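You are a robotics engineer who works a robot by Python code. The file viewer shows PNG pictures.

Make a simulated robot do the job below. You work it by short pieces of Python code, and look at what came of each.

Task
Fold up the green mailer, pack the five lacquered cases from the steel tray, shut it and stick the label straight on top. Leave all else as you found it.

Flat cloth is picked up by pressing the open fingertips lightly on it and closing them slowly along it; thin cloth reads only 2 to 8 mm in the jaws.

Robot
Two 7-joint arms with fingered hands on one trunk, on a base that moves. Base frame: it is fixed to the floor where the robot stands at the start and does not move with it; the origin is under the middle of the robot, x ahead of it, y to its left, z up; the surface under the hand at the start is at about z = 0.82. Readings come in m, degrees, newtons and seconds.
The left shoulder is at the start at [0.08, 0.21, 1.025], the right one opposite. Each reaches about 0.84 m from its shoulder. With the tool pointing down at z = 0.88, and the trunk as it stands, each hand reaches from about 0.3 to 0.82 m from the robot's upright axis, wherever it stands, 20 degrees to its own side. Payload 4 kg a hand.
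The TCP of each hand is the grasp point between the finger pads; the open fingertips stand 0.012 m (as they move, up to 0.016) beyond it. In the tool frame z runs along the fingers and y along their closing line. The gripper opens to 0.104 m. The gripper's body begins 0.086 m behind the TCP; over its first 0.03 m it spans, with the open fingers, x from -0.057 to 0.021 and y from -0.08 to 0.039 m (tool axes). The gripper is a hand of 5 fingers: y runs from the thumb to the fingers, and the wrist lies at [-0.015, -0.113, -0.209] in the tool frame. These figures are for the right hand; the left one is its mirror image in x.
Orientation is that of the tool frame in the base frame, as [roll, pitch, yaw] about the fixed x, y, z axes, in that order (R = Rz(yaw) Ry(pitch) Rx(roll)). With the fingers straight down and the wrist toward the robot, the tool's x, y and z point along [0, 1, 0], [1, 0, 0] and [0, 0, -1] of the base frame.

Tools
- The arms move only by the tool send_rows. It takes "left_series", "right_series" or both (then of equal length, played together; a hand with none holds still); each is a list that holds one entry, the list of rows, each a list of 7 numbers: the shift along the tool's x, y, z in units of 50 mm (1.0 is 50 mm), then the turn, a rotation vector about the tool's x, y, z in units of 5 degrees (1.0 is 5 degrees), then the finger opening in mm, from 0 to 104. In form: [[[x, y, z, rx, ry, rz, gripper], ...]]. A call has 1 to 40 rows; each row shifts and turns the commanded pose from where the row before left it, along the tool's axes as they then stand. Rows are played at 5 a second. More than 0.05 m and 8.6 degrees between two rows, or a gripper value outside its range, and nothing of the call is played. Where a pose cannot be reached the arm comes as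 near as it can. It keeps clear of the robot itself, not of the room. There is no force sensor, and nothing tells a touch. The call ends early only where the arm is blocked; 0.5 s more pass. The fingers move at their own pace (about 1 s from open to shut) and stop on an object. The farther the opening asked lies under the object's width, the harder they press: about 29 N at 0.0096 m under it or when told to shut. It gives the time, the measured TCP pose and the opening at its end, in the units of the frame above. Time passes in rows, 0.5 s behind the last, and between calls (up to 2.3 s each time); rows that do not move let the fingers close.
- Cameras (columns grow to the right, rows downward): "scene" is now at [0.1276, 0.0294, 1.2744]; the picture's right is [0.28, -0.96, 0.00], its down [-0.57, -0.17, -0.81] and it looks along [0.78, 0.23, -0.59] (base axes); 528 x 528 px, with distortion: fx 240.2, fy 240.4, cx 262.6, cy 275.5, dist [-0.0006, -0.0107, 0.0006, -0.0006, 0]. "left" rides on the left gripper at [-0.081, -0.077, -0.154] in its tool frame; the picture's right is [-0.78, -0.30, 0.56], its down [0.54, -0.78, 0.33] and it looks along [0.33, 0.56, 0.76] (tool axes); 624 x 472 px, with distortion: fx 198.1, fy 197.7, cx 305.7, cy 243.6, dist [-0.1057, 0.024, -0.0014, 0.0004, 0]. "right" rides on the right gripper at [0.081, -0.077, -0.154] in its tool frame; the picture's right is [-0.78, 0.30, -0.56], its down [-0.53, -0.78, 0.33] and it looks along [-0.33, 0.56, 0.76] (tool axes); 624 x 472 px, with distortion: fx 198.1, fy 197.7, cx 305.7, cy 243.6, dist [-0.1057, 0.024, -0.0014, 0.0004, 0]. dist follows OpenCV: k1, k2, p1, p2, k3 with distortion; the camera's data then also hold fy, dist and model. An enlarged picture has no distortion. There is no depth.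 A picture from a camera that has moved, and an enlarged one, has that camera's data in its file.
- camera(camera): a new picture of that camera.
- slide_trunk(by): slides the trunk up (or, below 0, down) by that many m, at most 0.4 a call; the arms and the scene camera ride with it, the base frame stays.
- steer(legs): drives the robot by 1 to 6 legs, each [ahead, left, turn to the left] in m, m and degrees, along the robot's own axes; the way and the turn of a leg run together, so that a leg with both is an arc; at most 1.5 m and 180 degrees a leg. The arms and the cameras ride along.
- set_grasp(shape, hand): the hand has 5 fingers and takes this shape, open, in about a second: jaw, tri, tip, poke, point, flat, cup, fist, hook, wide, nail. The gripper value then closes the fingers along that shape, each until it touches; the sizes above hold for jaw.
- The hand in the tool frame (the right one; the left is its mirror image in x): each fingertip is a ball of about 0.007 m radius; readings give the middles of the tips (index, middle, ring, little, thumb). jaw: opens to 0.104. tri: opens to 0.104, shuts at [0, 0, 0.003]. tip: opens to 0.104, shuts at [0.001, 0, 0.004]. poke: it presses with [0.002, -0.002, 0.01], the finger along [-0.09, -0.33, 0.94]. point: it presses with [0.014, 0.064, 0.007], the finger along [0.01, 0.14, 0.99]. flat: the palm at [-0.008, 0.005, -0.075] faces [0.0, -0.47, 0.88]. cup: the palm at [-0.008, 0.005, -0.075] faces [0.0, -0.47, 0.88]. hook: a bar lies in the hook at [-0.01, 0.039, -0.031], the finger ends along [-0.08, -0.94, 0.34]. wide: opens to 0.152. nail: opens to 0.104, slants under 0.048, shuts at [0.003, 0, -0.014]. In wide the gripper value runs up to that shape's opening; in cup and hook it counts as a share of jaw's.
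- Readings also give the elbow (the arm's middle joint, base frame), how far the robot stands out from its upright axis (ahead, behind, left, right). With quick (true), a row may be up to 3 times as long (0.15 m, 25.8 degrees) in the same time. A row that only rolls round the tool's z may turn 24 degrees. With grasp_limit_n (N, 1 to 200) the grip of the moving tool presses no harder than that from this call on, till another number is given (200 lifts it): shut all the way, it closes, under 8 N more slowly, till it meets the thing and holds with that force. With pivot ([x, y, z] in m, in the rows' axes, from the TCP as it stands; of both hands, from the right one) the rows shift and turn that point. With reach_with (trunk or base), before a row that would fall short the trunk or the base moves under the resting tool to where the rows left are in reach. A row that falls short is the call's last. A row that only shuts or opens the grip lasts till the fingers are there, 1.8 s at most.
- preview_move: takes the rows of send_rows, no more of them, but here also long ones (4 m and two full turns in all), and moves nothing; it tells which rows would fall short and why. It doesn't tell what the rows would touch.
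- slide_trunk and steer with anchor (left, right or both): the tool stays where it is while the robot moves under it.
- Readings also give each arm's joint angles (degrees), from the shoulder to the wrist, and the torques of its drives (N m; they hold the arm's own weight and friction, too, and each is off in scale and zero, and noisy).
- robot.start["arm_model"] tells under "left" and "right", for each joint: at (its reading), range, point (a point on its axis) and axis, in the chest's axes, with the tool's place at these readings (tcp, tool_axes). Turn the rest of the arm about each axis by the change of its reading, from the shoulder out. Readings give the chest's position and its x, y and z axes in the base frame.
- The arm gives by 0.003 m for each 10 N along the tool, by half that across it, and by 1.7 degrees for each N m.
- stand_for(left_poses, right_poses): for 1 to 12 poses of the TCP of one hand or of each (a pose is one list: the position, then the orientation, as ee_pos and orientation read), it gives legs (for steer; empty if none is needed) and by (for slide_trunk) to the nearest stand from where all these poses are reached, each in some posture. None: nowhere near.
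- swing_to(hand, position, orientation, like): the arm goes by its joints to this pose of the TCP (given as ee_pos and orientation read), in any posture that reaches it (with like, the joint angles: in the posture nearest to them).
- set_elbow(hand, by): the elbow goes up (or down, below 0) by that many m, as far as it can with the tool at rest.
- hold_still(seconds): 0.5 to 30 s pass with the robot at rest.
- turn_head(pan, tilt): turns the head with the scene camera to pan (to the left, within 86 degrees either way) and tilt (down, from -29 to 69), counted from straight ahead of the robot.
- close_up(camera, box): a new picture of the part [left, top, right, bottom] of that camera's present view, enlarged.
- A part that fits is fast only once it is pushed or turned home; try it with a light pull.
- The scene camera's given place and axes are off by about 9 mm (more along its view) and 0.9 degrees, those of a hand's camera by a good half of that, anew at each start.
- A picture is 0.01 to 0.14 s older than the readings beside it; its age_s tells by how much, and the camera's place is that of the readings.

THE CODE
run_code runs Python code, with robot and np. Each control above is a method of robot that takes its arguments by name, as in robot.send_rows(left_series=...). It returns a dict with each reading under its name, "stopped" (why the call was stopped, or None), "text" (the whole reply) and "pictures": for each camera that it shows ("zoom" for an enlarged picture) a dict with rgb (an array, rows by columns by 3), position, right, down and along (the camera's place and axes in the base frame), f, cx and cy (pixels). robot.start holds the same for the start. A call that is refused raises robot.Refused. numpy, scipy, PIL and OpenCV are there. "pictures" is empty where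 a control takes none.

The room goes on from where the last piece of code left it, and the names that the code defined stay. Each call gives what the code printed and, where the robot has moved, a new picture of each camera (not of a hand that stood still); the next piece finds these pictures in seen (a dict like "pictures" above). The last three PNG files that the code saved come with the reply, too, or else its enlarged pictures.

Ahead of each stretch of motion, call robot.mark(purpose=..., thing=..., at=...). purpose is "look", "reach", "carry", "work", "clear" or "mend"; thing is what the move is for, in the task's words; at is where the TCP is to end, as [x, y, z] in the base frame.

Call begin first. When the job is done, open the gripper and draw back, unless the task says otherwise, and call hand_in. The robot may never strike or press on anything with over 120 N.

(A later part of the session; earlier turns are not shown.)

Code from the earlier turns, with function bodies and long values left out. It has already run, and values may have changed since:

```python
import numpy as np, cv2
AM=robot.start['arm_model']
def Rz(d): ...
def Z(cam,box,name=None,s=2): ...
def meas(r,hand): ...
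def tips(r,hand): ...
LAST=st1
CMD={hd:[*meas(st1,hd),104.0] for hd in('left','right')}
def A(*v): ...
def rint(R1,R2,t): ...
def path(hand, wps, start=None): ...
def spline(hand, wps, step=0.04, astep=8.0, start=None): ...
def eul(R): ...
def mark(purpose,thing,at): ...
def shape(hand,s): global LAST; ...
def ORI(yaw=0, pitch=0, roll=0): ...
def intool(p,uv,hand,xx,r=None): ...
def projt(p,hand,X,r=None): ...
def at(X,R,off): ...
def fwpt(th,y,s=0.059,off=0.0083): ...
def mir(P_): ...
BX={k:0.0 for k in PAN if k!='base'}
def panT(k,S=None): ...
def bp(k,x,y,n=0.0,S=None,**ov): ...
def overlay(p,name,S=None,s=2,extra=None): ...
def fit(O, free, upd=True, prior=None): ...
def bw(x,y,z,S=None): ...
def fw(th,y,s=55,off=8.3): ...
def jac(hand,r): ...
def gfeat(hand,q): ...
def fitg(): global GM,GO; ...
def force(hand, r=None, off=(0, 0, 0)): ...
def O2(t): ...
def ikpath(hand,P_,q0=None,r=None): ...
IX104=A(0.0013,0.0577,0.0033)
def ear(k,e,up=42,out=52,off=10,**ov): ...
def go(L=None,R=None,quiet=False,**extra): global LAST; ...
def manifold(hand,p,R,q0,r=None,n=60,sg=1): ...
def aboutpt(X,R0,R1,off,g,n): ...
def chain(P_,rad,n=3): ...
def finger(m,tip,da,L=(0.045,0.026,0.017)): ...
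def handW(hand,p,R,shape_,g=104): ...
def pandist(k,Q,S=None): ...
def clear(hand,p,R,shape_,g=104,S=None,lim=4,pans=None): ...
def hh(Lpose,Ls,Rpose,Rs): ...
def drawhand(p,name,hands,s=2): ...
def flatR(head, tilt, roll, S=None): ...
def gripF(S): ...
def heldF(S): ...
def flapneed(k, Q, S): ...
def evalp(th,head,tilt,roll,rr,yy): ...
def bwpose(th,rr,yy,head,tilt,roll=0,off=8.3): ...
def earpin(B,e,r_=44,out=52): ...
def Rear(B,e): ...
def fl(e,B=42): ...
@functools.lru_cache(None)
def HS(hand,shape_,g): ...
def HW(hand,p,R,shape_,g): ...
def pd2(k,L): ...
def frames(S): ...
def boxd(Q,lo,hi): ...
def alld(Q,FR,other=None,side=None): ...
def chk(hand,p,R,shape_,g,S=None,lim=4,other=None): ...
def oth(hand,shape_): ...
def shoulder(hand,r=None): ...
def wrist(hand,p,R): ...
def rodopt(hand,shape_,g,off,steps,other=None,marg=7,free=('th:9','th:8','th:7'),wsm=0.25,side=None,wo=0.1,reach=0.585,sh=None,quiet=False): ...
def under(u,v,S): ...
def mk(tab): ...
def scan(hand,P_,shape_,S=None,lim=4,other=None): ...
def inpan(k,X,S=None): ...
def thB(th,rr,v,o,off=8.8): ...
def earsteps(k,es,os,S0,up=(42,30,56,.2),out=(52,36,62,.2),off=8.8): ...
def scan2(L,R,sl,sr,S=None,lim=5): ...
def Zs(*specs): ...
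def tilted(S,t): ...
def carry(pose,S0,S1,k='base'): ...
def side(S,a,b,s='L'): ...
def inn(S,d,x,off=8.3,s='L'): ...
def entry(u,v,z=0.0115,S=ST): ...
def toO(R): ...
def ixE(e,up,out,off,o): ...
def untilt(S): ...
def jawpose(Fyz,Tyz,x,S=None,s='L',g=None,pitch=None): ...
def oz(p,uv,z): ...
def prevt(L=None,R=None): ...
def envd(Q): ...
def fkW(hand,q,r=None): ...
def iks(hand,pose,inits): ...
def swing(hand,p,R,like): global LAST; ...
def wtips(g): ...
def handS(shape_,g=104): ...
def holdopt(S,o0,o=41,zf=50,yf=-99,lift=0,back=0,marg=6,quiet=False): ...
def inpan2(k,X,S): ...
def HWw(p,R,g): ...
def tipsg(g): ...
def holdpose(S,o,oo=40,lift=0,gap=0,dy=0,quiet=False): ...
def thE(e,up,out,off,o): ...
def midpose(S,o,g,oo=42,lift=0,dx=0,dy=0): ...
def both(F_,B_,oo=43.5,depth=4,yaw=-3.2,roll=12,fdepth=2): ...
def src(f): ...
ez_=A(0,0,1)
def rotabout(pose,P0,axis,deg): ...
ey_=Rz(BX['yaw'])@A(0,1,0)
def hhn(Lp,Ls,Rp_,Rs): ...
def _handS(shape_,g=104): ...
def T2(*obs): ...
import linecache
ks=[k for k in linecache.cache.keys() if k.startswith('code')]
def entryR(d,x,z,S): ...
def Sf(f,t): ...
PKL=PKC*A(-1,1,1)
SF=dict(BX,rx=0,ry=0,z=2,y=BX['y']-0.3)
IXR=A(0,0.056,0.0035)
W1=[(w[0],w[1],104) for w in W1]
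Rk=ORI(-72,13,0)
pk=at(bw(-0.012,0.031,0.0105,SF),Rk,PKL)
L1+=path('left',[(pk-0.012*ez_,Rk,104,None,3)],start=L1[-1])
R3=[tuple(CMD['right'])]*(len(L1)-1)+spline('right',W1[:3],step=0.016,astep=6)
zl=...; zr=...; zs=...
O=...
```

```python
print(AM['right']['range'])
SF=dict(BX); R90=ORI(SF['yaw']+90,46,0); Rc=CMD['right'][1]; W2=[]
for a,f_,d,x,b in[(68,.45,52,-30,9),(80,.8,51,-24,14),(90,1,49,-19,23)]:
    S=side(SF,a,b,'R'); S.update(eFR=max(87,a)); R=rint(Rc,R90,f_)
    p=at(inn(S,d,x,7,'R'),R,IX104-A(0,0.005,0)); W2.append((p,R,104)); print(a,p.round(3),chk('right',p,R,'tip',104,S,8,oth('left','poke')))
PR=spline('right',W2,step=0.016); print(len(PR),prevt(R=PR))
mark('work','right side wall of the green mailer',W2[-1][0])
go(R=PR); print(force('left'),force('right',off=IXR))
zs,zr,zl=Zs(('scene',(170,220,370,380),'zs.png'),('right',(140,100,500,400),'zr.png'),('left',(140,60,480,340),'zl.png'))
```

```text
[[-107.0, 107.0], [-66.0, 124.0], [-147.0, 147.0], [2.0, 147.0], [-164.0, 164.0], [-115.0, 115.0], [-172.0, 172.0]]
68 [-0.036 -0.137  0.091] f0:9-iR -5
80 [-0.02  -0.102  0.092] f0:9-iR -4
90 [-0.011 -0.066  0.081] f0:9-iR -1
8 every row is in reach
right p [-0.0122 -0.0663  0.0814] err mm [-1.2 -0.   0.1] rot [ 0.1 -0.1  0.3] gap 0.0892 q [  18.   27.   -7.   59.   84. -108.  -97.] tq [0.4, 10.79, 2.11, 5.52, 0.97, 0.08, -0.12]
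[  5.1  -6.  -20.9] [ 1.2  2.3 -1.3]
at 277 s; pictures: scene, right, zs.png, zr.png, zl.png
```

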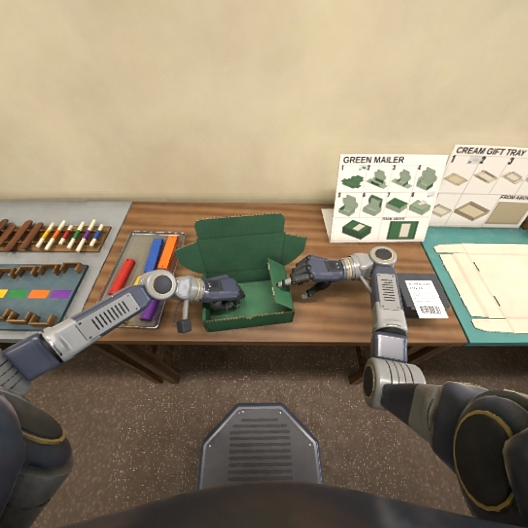

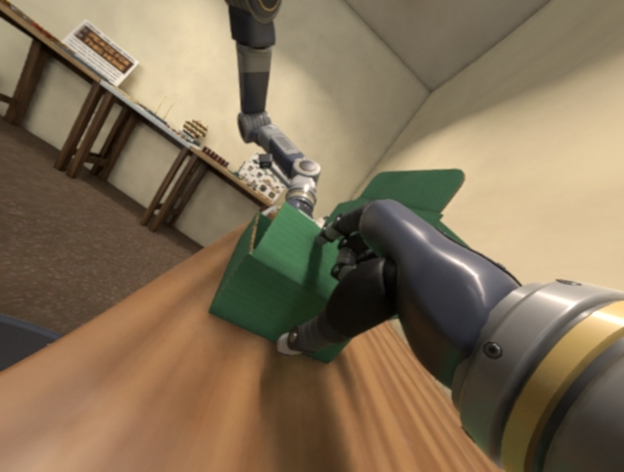

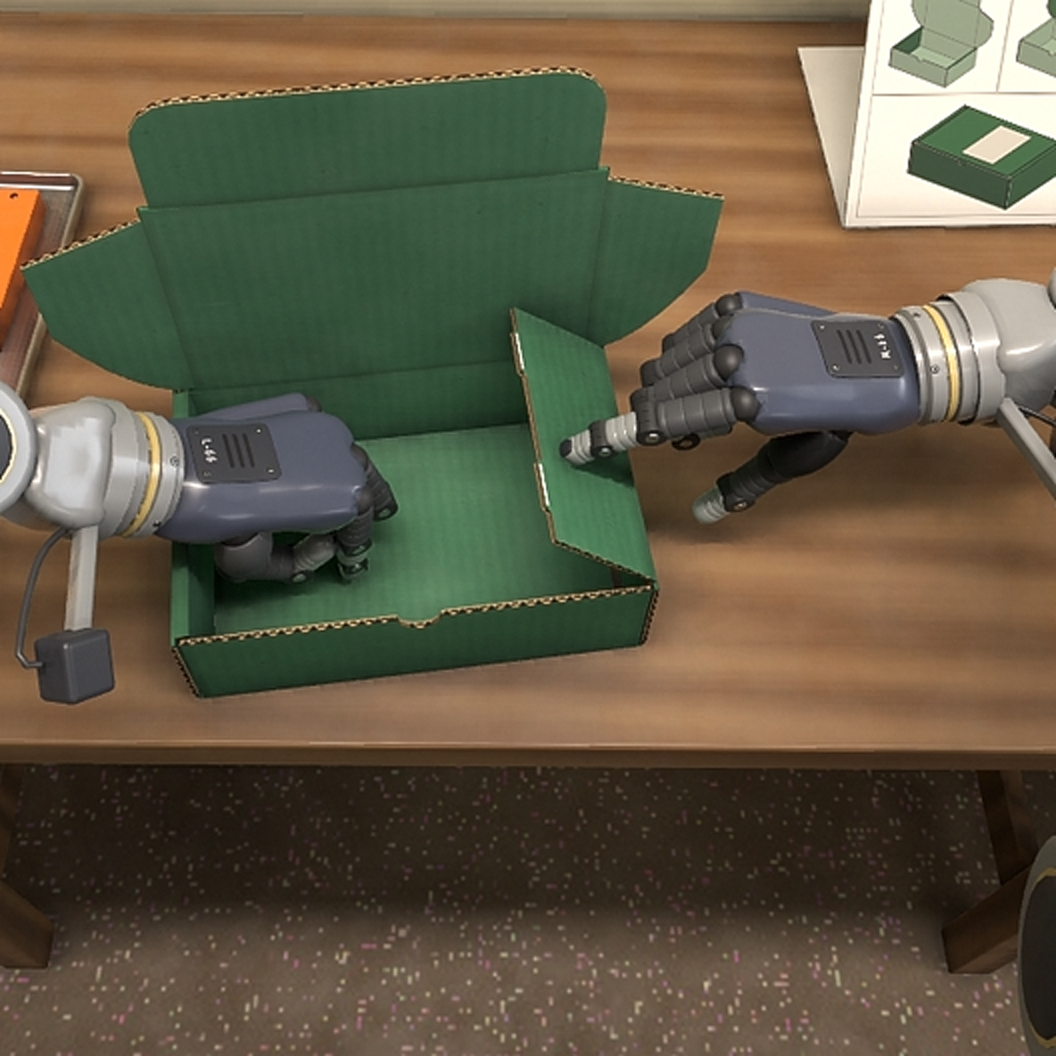

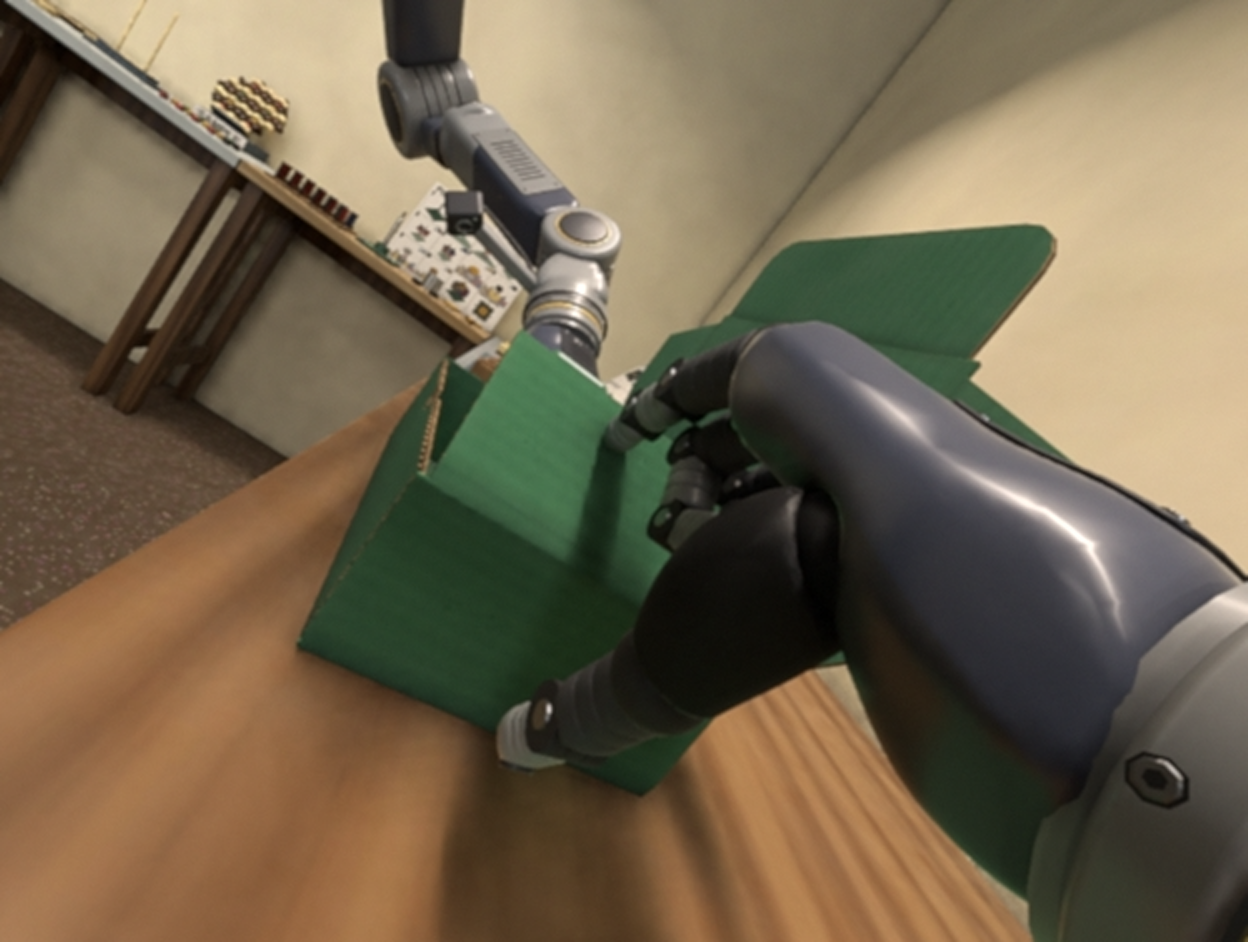

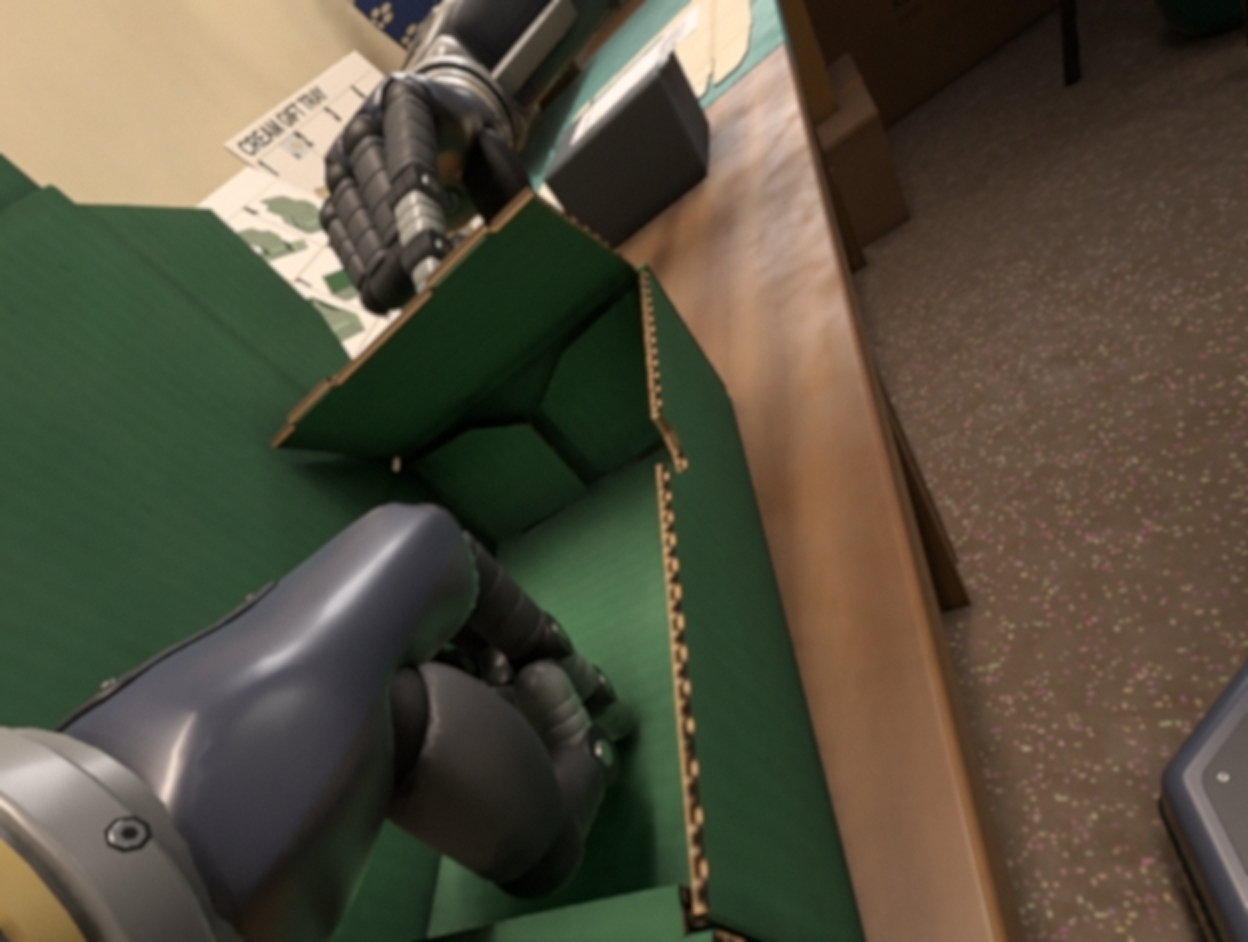

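```python
BX.update(sR=90,pR=30,iR=18,eFR=90)
O=[(zs,(199,695),'base',(-74.7,117.7)),(zs,(180,642),'F',(-143,115)),(zs,(397,620),'F',(-143,10.5)),(zs,(650,587),'F',(-143,-115)),(zs,(723,197),'dR',(261.5,-167)),(zs,(22,269),'dL',(261.5,167)),(zs,(139,209),'lid',(289.5,107.5)),(zs,(609,168),'lid',(289.5,-107.5)),(zs,(656,583),'sR',(-75.5,-188)),(zs,(552,540),'iR',(-68.4,-261)),(zs,(513,308),'iR',(68.4,-261)),(zs,(644,644),'sR',(-75.5,-117.7)),
(zr,(524,330),'iR',(-68.4,-261)),(zr,(420,472),'sR',(-75.5,-188)),(zr,(299,647),'sR',(-75.5,-117.7,-1.25)),(zr,(641,795),'sR',(75.5,-117.7,-1.25)),(zr,(980,365),'lid',(289.5,-107.5)),
(zl,(645,272),'F',(-143,-115)),(zl,(529,194),'iR',(-68.4,-261)),(zl,(274,445),'iR',(68.4,-261))]
fit(O,['x','y','yaw','B','lid','F','sR','pR','iR'])
print(inpan('base',tips(LAST,'right')))
RL=[(70,(70,99.8),(145,34)),(95,(64,78),(131,40)),(120,(68,56.2),(128.5,38)),(145,(81,40),(128.5,37)),(165,(95,34),(128,34))]
W3=[]
for be,F_,T_ in RL:
    w=jawpose(F_,T_,-7,s='R'); W3.append(w); print(be,w[0].round(3),np.round(toO(w[1])),round(w[2]),chk('right',w[0],w[1],'jaw',w[2],side(BX,90,be/2,'R'),7),hhn((*meas(LAST,'left'),0),'poke',w,'jaw'))
PR=spline('right',W3,step=0.008,astep=4); print(len(PR),prevt(R=PR)); print([q[0].astype(int).tolist() for q in ikpath('right',PR)][::3])
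```

```text
{'x': -6.4, 'y': 58.3, 'yaw': 6.3, 'B': 86.8, 'lid': 6.3, 'F': 90.7, 'sR': 90.4, 'pR': 36.0, 'iR': 10.7} res mm [1.6 0.5 0.9 1.3 0.9 1.  0.6 0.8 3.6 1.1 0.1 2.6 1.5 1.6 0.6 3.1 1.  0.8 0.1 1.5]
[[ -19.7  -86.1  111.8]
 [ -10.8 -160.3  108.6]
 [   6.  -166.9  112.5]
 [  18.1 -173.   116.8]
 [ -19.1 -163.4   35.8]]
70 [-0.001 -0.051  0.069] [96. 41.  0.] 85 f1:9-iR -3 76 Lf0:0 Rf0:9
95 [-0.003 -0.04   0.062] [96. 30.  0.] 62 th:9-sR 5 f1:9-iR -3 68 Lf0:2 Rf0:9
120 [-0.003 -0.041  0.05 ] [96. 17.  0.] 48 th:9-eFR 5 th:9-sR 2 th:5-pR 6 f1:9-iR -3 64 Lf0:0 Rf0:3
145 [-0.002 -0.046  0.042] [96.  4.  0.] 33 th:7-eFR 5 th:5-sR 1 th:4-pR 1 f1:9-iR -3 62 Lf0:2 Rf0:3
165 [-0.001 -0.053  0.037] [96. -0.  0.] 18 th:9-eFR 4 f1:9-eBR 5 th:4-sR 1 th:4-pR 1 f1:9-iR -2 70 Lf0:2 Rf0:3
14 every row is in reach
[[26, 29, -23, 58, 91, -102, -97], [37, 34, -50, 62, 99, -90, -94], [41, 39, -63, 69, 96, -82, -87], [41, 43, -71, 74, 90, -77, -78], [39, 48, -77, 77, 84, -74, -69]]
at 280 s; pictures: scene
```

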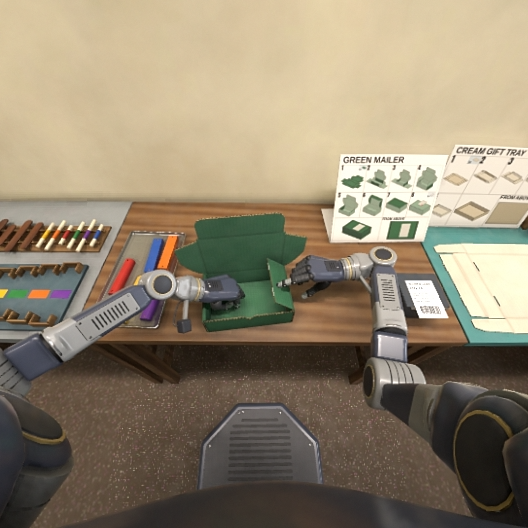

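```python
BX.update(B=89.8,lid=1.7)
mark('work','right inner wall of the green mailer',W3[2][0])
shape('right','jaw')
PR=spline('right',W3[:3],step=0.007,astep=4); print(len(PR))
go(R=PR); print(force('left'),force('right')); print(inpan('base',tips(LAST,'right')))
zs,zr,zl=Zs(('scene',(190,240,350,360),'zs.png'),('right',(180,140,460,400),'zr.png'),('left',(200,100,400,260),'zl.png'))
```

```text
right jaw 0.0937 [[0.0048, 0.058, 0.0041], [-0.0116, 0.0518, 0.0047], [-0.0272, 0.05, 0.001], [-0.042, 0.0483, -0.0147], [-0.0001, -0.0593, 0.0012]]
10
right p [-0.0023 -0.0402  0.0521] err mm [0.2 0.3 2. ] rot [ 0.2 -0.2 -0.1] gap 0.0678 q [ 13.  27. -16.  74.  62. -99. -85.] tq [0.7, 10.95, 2.55, 5.18, 0.79, 0.11, -0.01]
[  4.8  -5.7 -21. ] [ 0.7  1.2 -1.4]
[[ -12.9  -47.8   59.7]
 [   4.   -58.2   58.3]
 [  19.8  -56.3   63.1]
 [  36.2  -58.1   76.4]
 [  -6.7 -127.4   38.6]]
at 283 s; pictures: scene, right, zs.png, zr.png, zl.png
```

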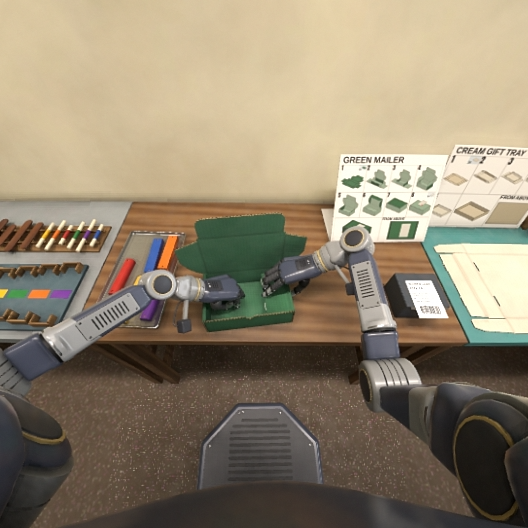

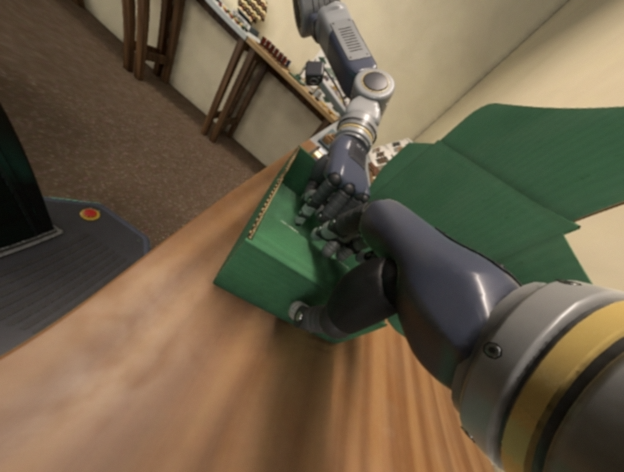

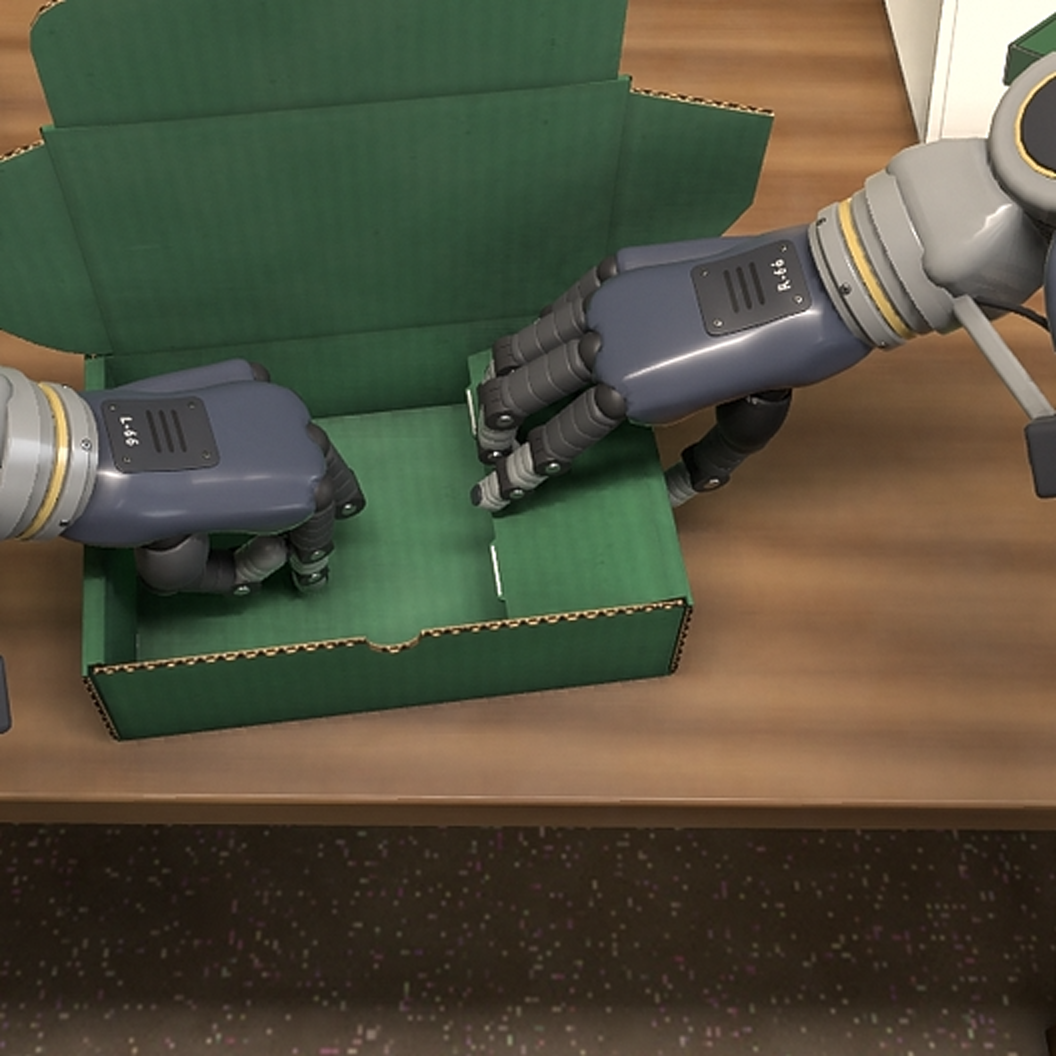

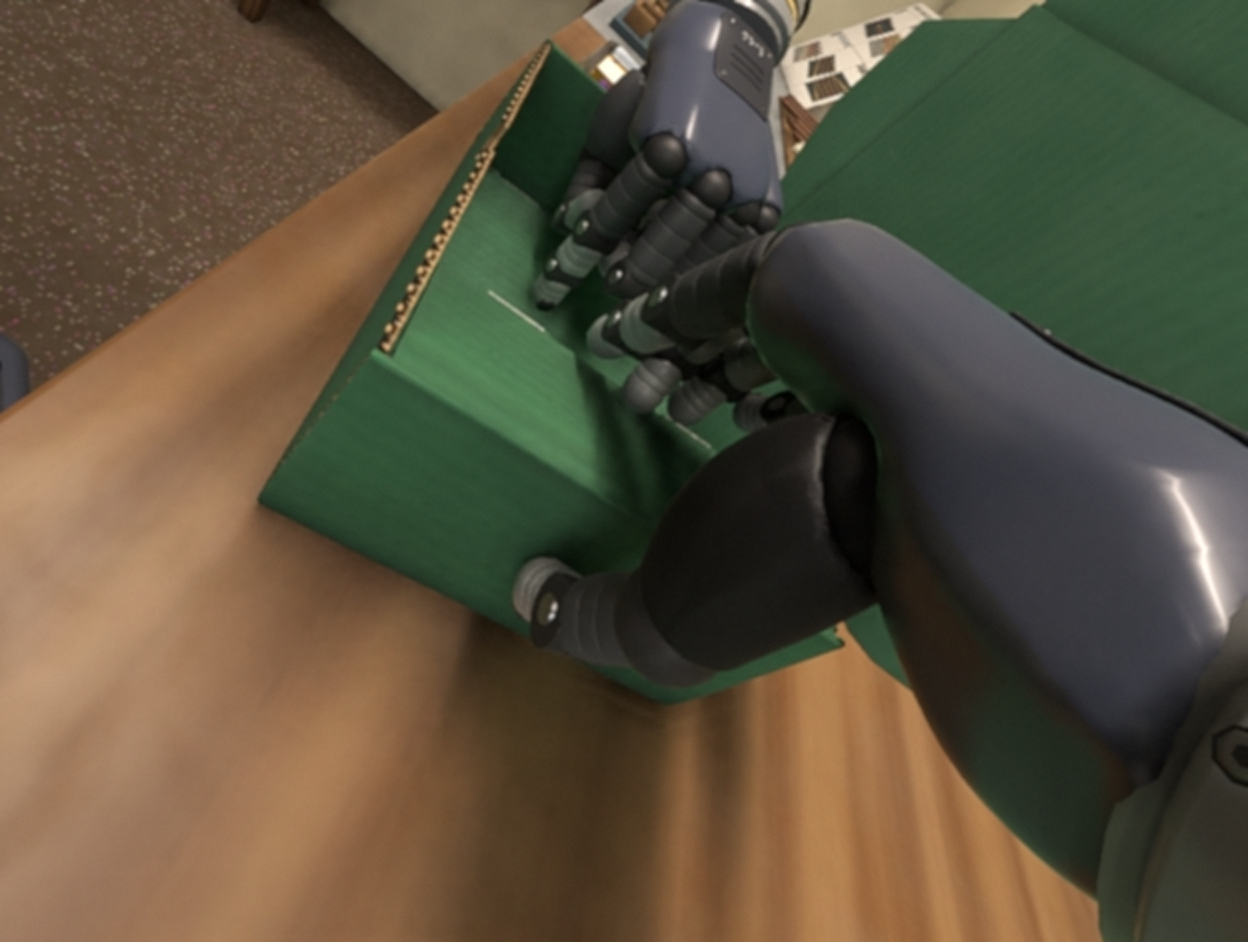

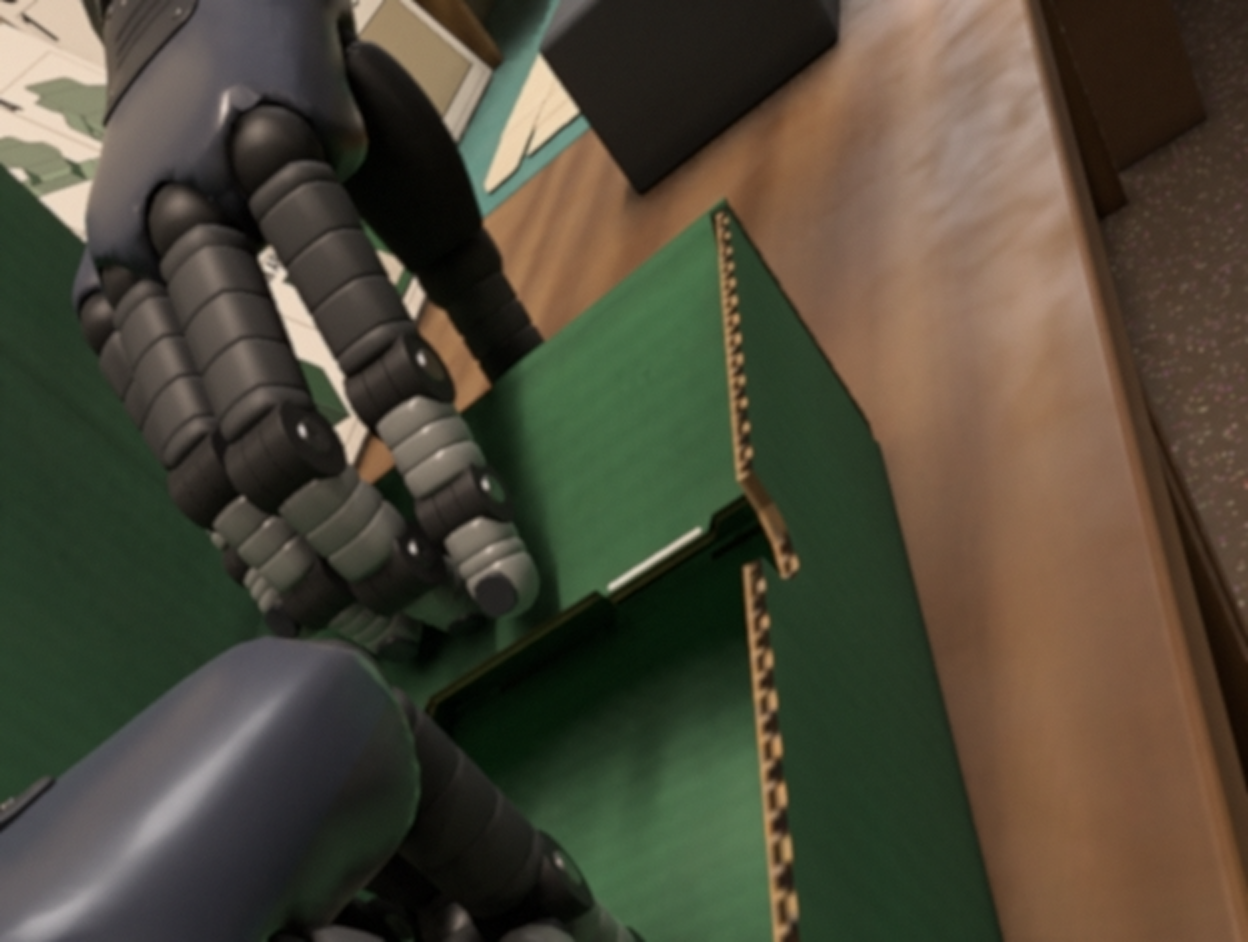

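```python
WE=jawpose((103.4,31),(126,31),-7,s='R',g=0)
PR=spline('right',[W3[3],W3[4],WE],step=0.004,astep=3.5); print(len(PR),[round(w[2]) for w in PR],prevt(R=PR))
mark('work','right inner wall of the green mailer',WE[0])
go(R=PR+[PR[-1]]*3); print(force('left'),force('right')); print(inpan('base',tips(LAST,'right')))
zs,zl=Zs(('scene',(235,255,325,335),'zs.png'),('left',(240,140,360,230),'zl.png'))
```

```text
7 [44, 40, 36, 31, 24, 16, 0] every row is in reach
right p [ 0.0005 -0.054   0.034 ] err mm [1.3 1.9 0. ] rot [-0.1 -0.   0.1] gap 0.0635 q [ 11.  28. -22.  78.  48. -99. -78.] tq [1.68, 11.63, 3.43, 4.97, 0.09, -0.04, -0.01]
[  4.7  -4.9 -20.4] [ 0.8 -1.4 -0.8]
[[ -12.1  -67.1   25.9]
 [   4.9  -73.4   27.9]
 [  21.2  -72.5   32.4]
 [  37.   -71.6   44.4]
 [  -7.  -138.6   28.4]]
at 286 s; pictures: scene, right, zs.png, zl.png
```

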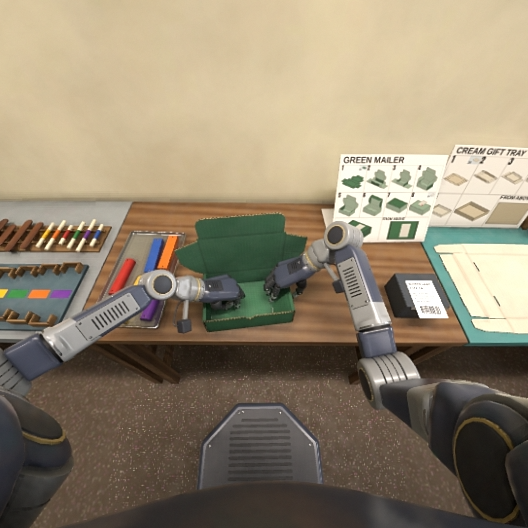

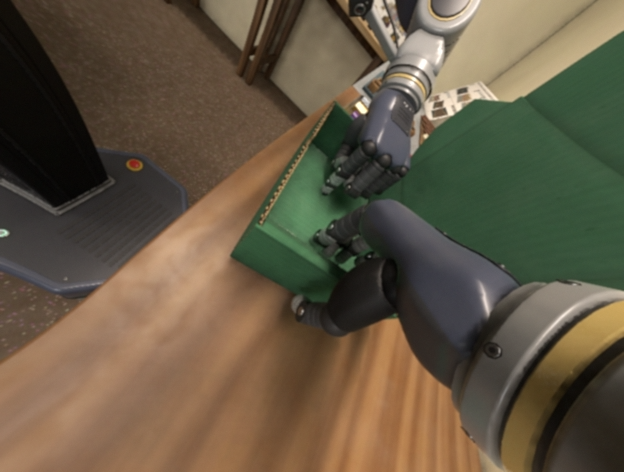

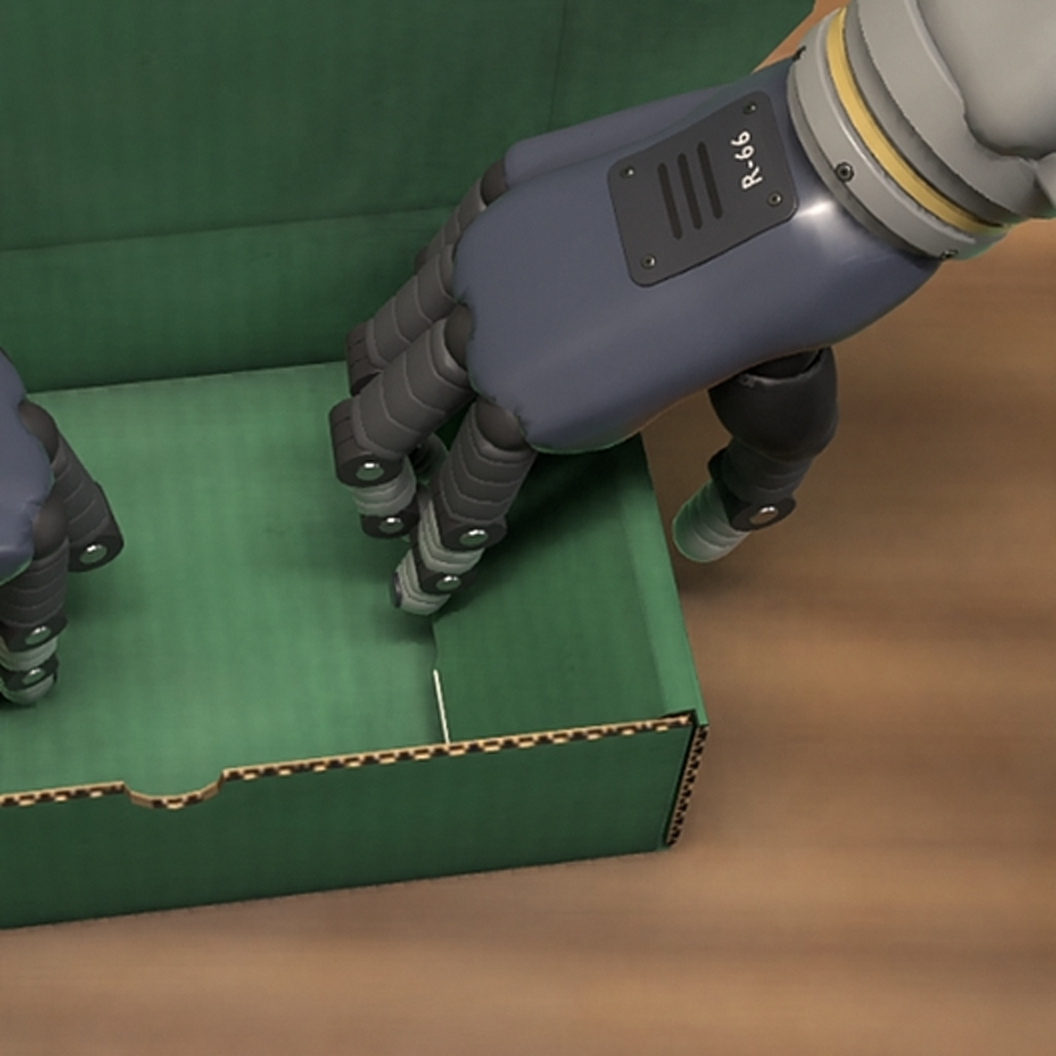

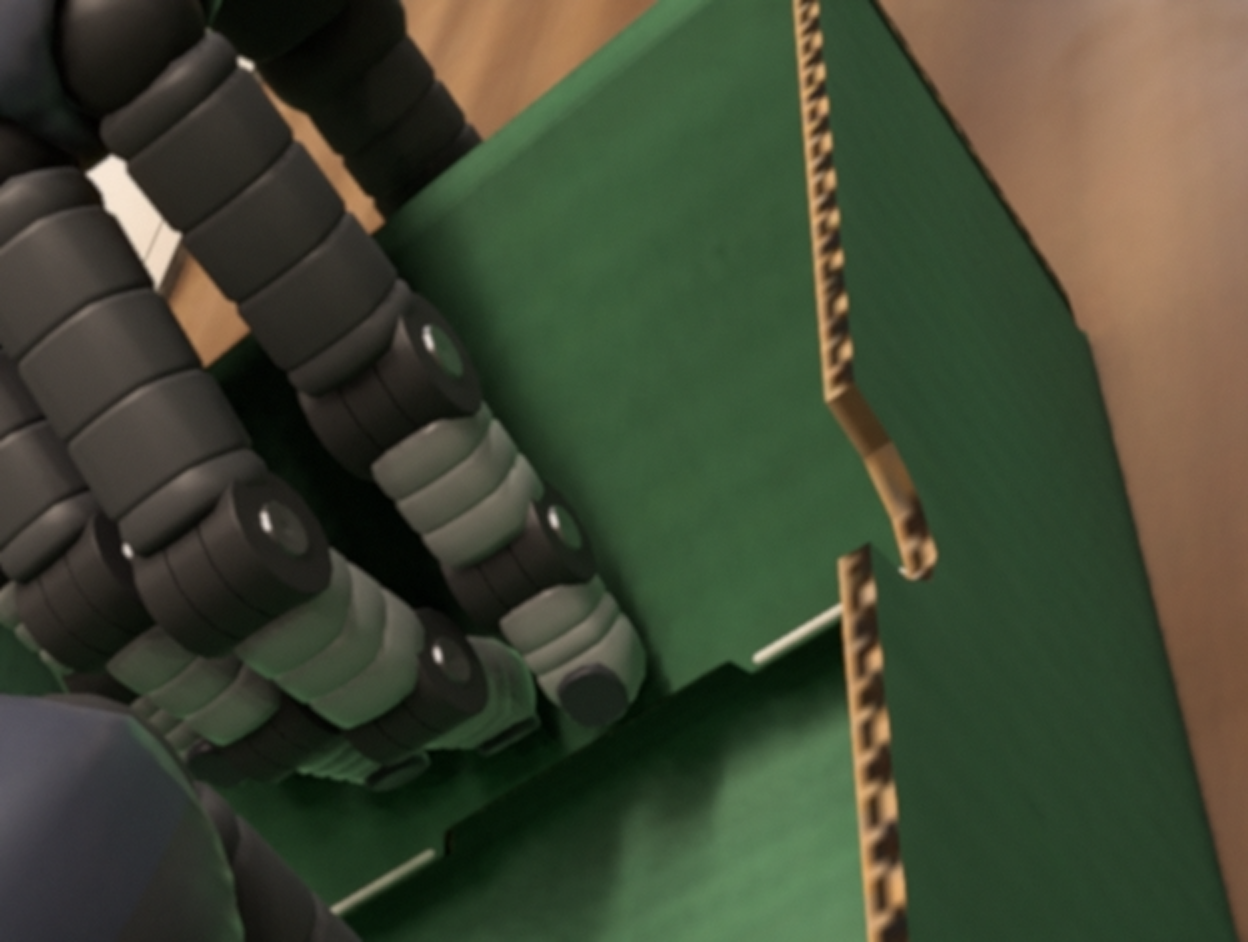

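```python
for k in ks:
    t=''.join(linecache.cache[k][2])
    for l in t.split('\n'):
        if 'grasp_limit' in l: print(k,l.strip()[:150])
p=CMD['right'][0]-0.0015*ey_
ex_=Rz(BX['yaw'])@A(1,0,0); ey_=Rz(BX['yaw'])@A(0,1,0)
PR=path('right',[(CMD['right'][0]-0.001*ey_,None,0,None,2)]); 
go(R=PR+[PR[-1]]*4,grasp_limit_n=200); print(force('left'),force('right')); print(inpan('base',tips(LAST,'right')))
zs,zl=Zs(('scene',(235,255,325,335),'zs.png'),('left',(240,140,360,230),'zl.png'))
```

```text
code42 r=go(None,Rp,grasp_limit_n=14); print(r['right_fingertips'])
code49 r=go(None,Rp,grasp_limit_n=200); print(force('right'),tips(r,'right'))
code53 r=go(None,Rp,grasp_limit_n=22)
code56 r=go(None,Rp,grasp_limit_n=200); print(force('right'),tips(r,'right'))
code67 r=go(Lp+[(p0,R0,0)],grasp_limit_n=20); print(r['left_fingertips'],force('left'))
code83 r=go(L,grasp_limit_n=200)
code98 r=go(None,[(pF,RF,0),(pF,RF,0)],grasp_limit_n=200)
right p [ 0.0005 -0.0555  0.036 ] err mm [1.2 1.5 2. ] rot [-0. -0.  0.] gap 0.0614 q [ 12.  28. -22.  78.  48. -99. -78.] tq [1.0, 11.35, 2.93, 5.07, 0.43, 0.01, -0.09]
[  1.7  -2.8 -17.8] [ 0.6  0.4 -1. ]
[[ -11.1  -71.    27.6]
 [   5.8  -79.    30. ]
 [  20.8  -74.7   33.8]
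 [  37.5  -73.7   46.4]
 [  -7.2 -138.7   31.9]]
at 291 s; pictures: scene, zs.png, zl.png
```

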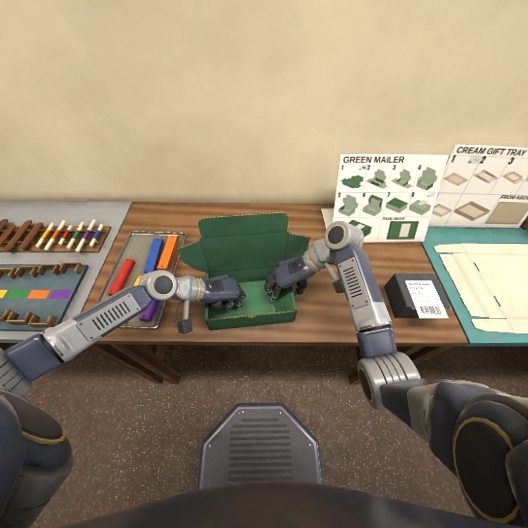

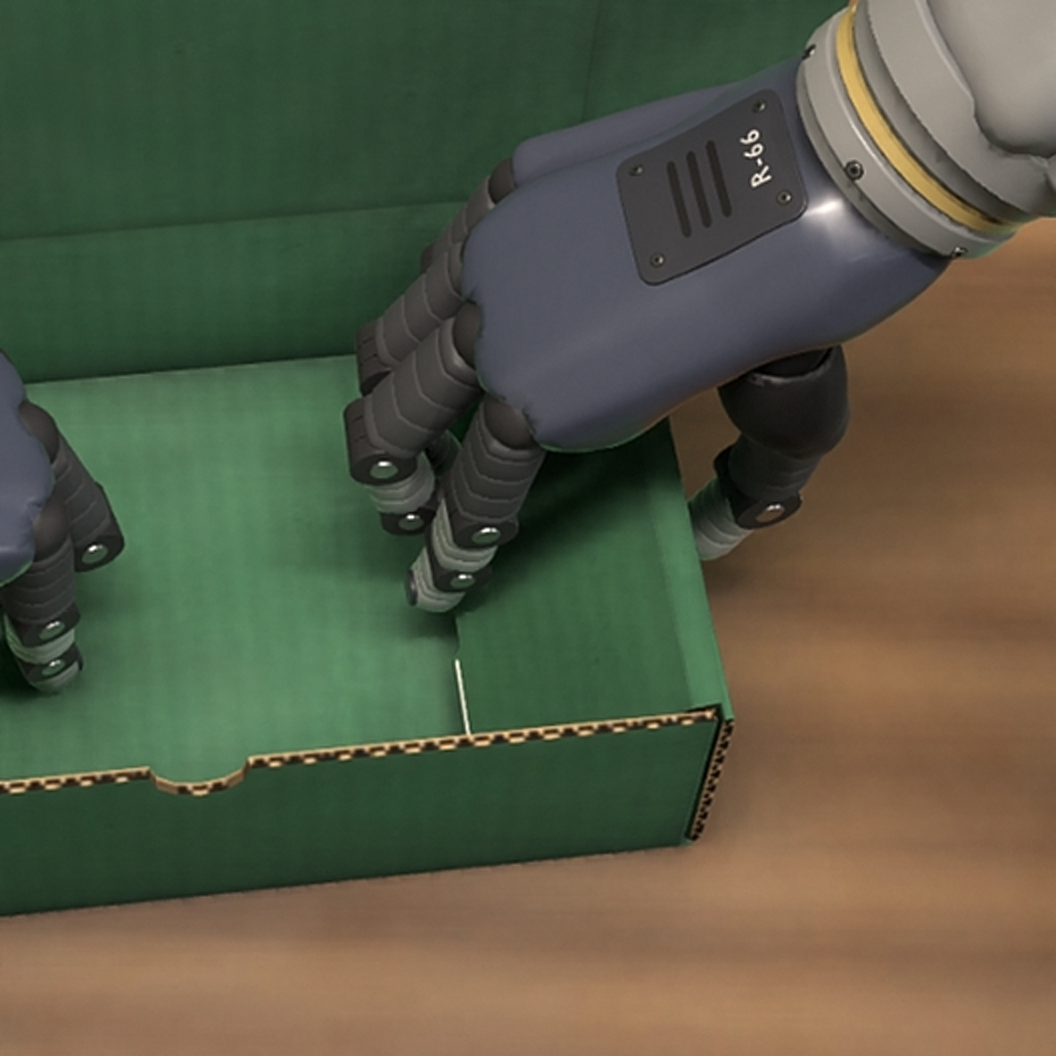

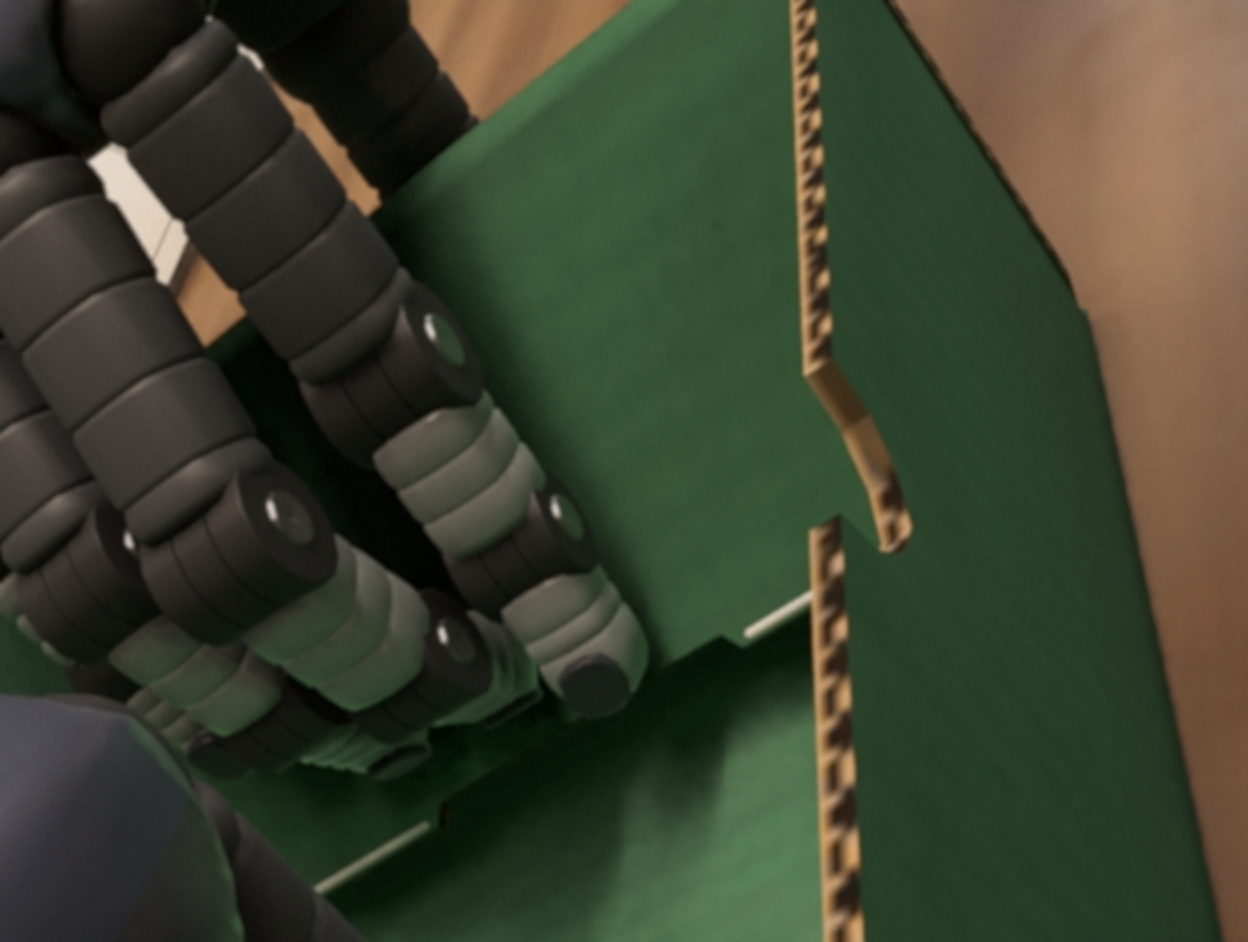

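```python
zs=Z('scene',(190,240,350,360),'zs.png')
```

```text
at 293 s; pictures: zs.png
```

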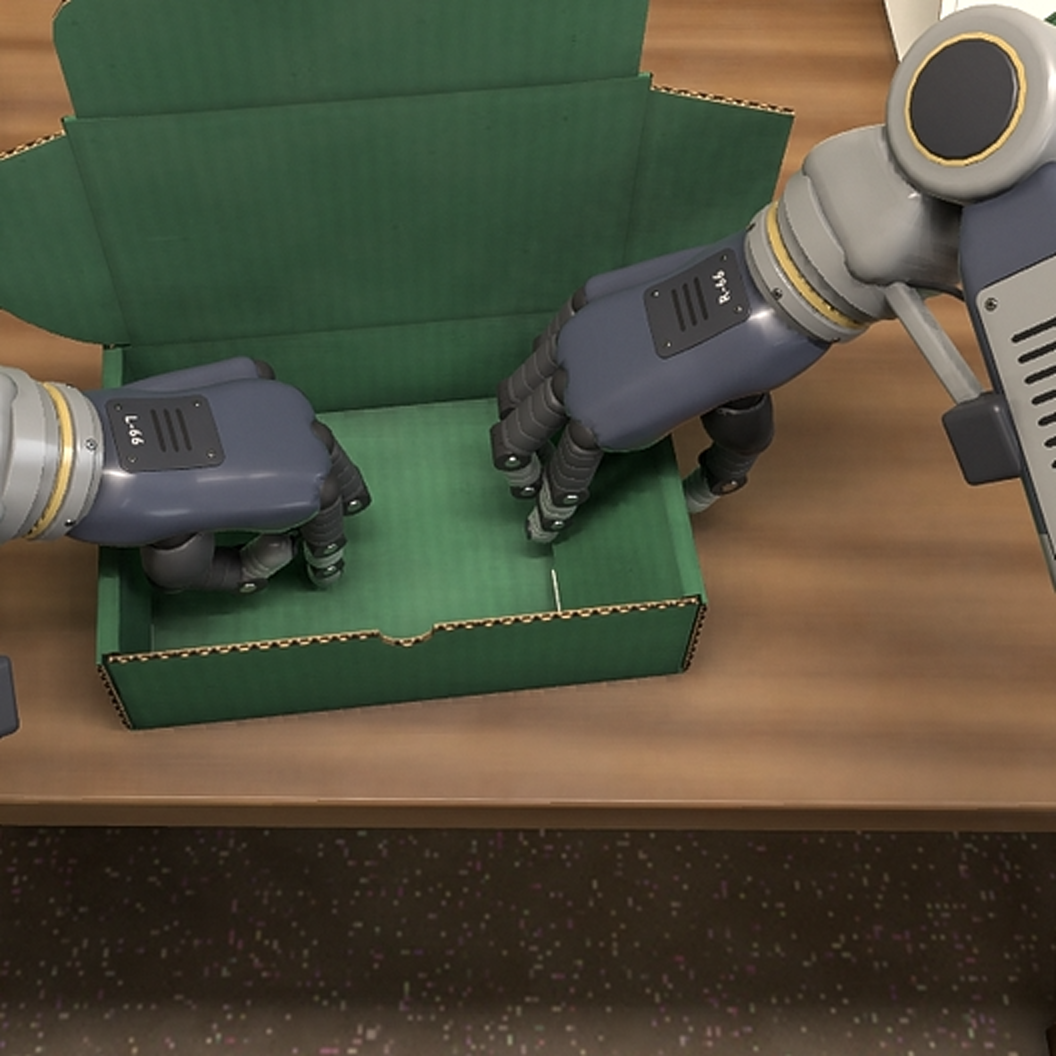

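```python
BX.update(pR=65,iR=72)
O=[(zs,(131,728),'base',(-74.7,117.7)),(zs,(109,659),'F',(-143,115)),(zs,(380,635),'F',(-143,10.5)),(zs,(699,599),'F',(-143,-115)),(zs,(793,112),'dR',(261.5,-167)),(zs,(64,119),'lid',(289.5,107.5)),(zs,(652,74),'lid',(289.5,-107.5)),(zs,(705,605),'sR',(-75.5,-188)),(zs,(553,570),'iR',(-28,-263,-1.25)),(zs,(686,671),'sR',(-75.5,-117.7)),(zs,(123,345),'B',(144.5,107.5)),(zs,(400,404),'base',(73.5,0,1.25),(73.5,10,1.25))]
fit(O,['x','y','yaw','B','lid','F','sR','iR'])
ex_=Rz(BX['yaw'])@A(1,0,0); ey_=Rz(BX['yaw'])@A(0,1,0)
print(inpan('base',tips(LAST,'right')),inpan('base',CMD['right'][0]))
Rq=ORI(BX['yaw']+90,0,0)
def cpose(c,z,g,x=-7): return (bw(x/1000,-c/1000,z/1000),Rq,float(g))
PR=[cpose(110,36,66),cpose(111,36,66),cpose(110,36,59),cpose(108.5,36,52),cpose(107,36,45),cpose(106,36,38),cpose(107,36,31),cpose(109,35.5,25),cpose(111,35,19),cpose(113,34.5,13),cpose(114,34,7),cpose(114.5,34,0)]
print(prevt(R=PR))
mark('work','right inner wall of the green mailer',PR[-1][0])
go(R=PR+[PR[-1]]*2); print(force('left'),force('right')); print(inpan('base',tips(LAST,'right')))
zs,zl=Zs(('scene',(235,255,325,335),'zs.png'),('left',(240,140,360,230),'zl.png'))
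```

```text
{'x': -2.5, 'y': 51.0, 'yaw': 5.7, 'B': 90.9, 'lid': 0.2, 'F': 91.0, 'sR': 90.9, 'iR': 75.7} res mm [1.3 0.8 0.9 0.9 0.6 1.  0.3 1.6 1.8 1.5 2.8 1. ]
[[ -13.5  -63.5   27.6]
 [   3.5  -71.3   30. ]
 [  18.4  -66.8   33.8]
 [  35.1  -65.7   46.4]
 [  -9.  -131.1   31.9]] [  -9.  -107.7   32. ]
every row is in reach
right p [ 0.0006 -0.0619  0.0334] err mm [-1.4  1.7 -0.6] rot [-0.2 -0.   0.1] gap 0.0287 q [ 12.  28. -21.  78.  48. -99. -79.] tq [1.25, 12.31, 3.13, 5.61, 0.93, 0.03, -0.04]
[  4.8  -2.9 -20.4] [0.4 0.8 1.8]
[[ -14.2  -88.7   28. ]
 [   2.2  -90.3   27.4]
 [  18.7  -88.9   31.1]
 [  34.9  -90.2   43.1]
 [  -9.4 -124.8   30.5]]
at 300 s; pictures: scene, right, zs.png, zl.png
```

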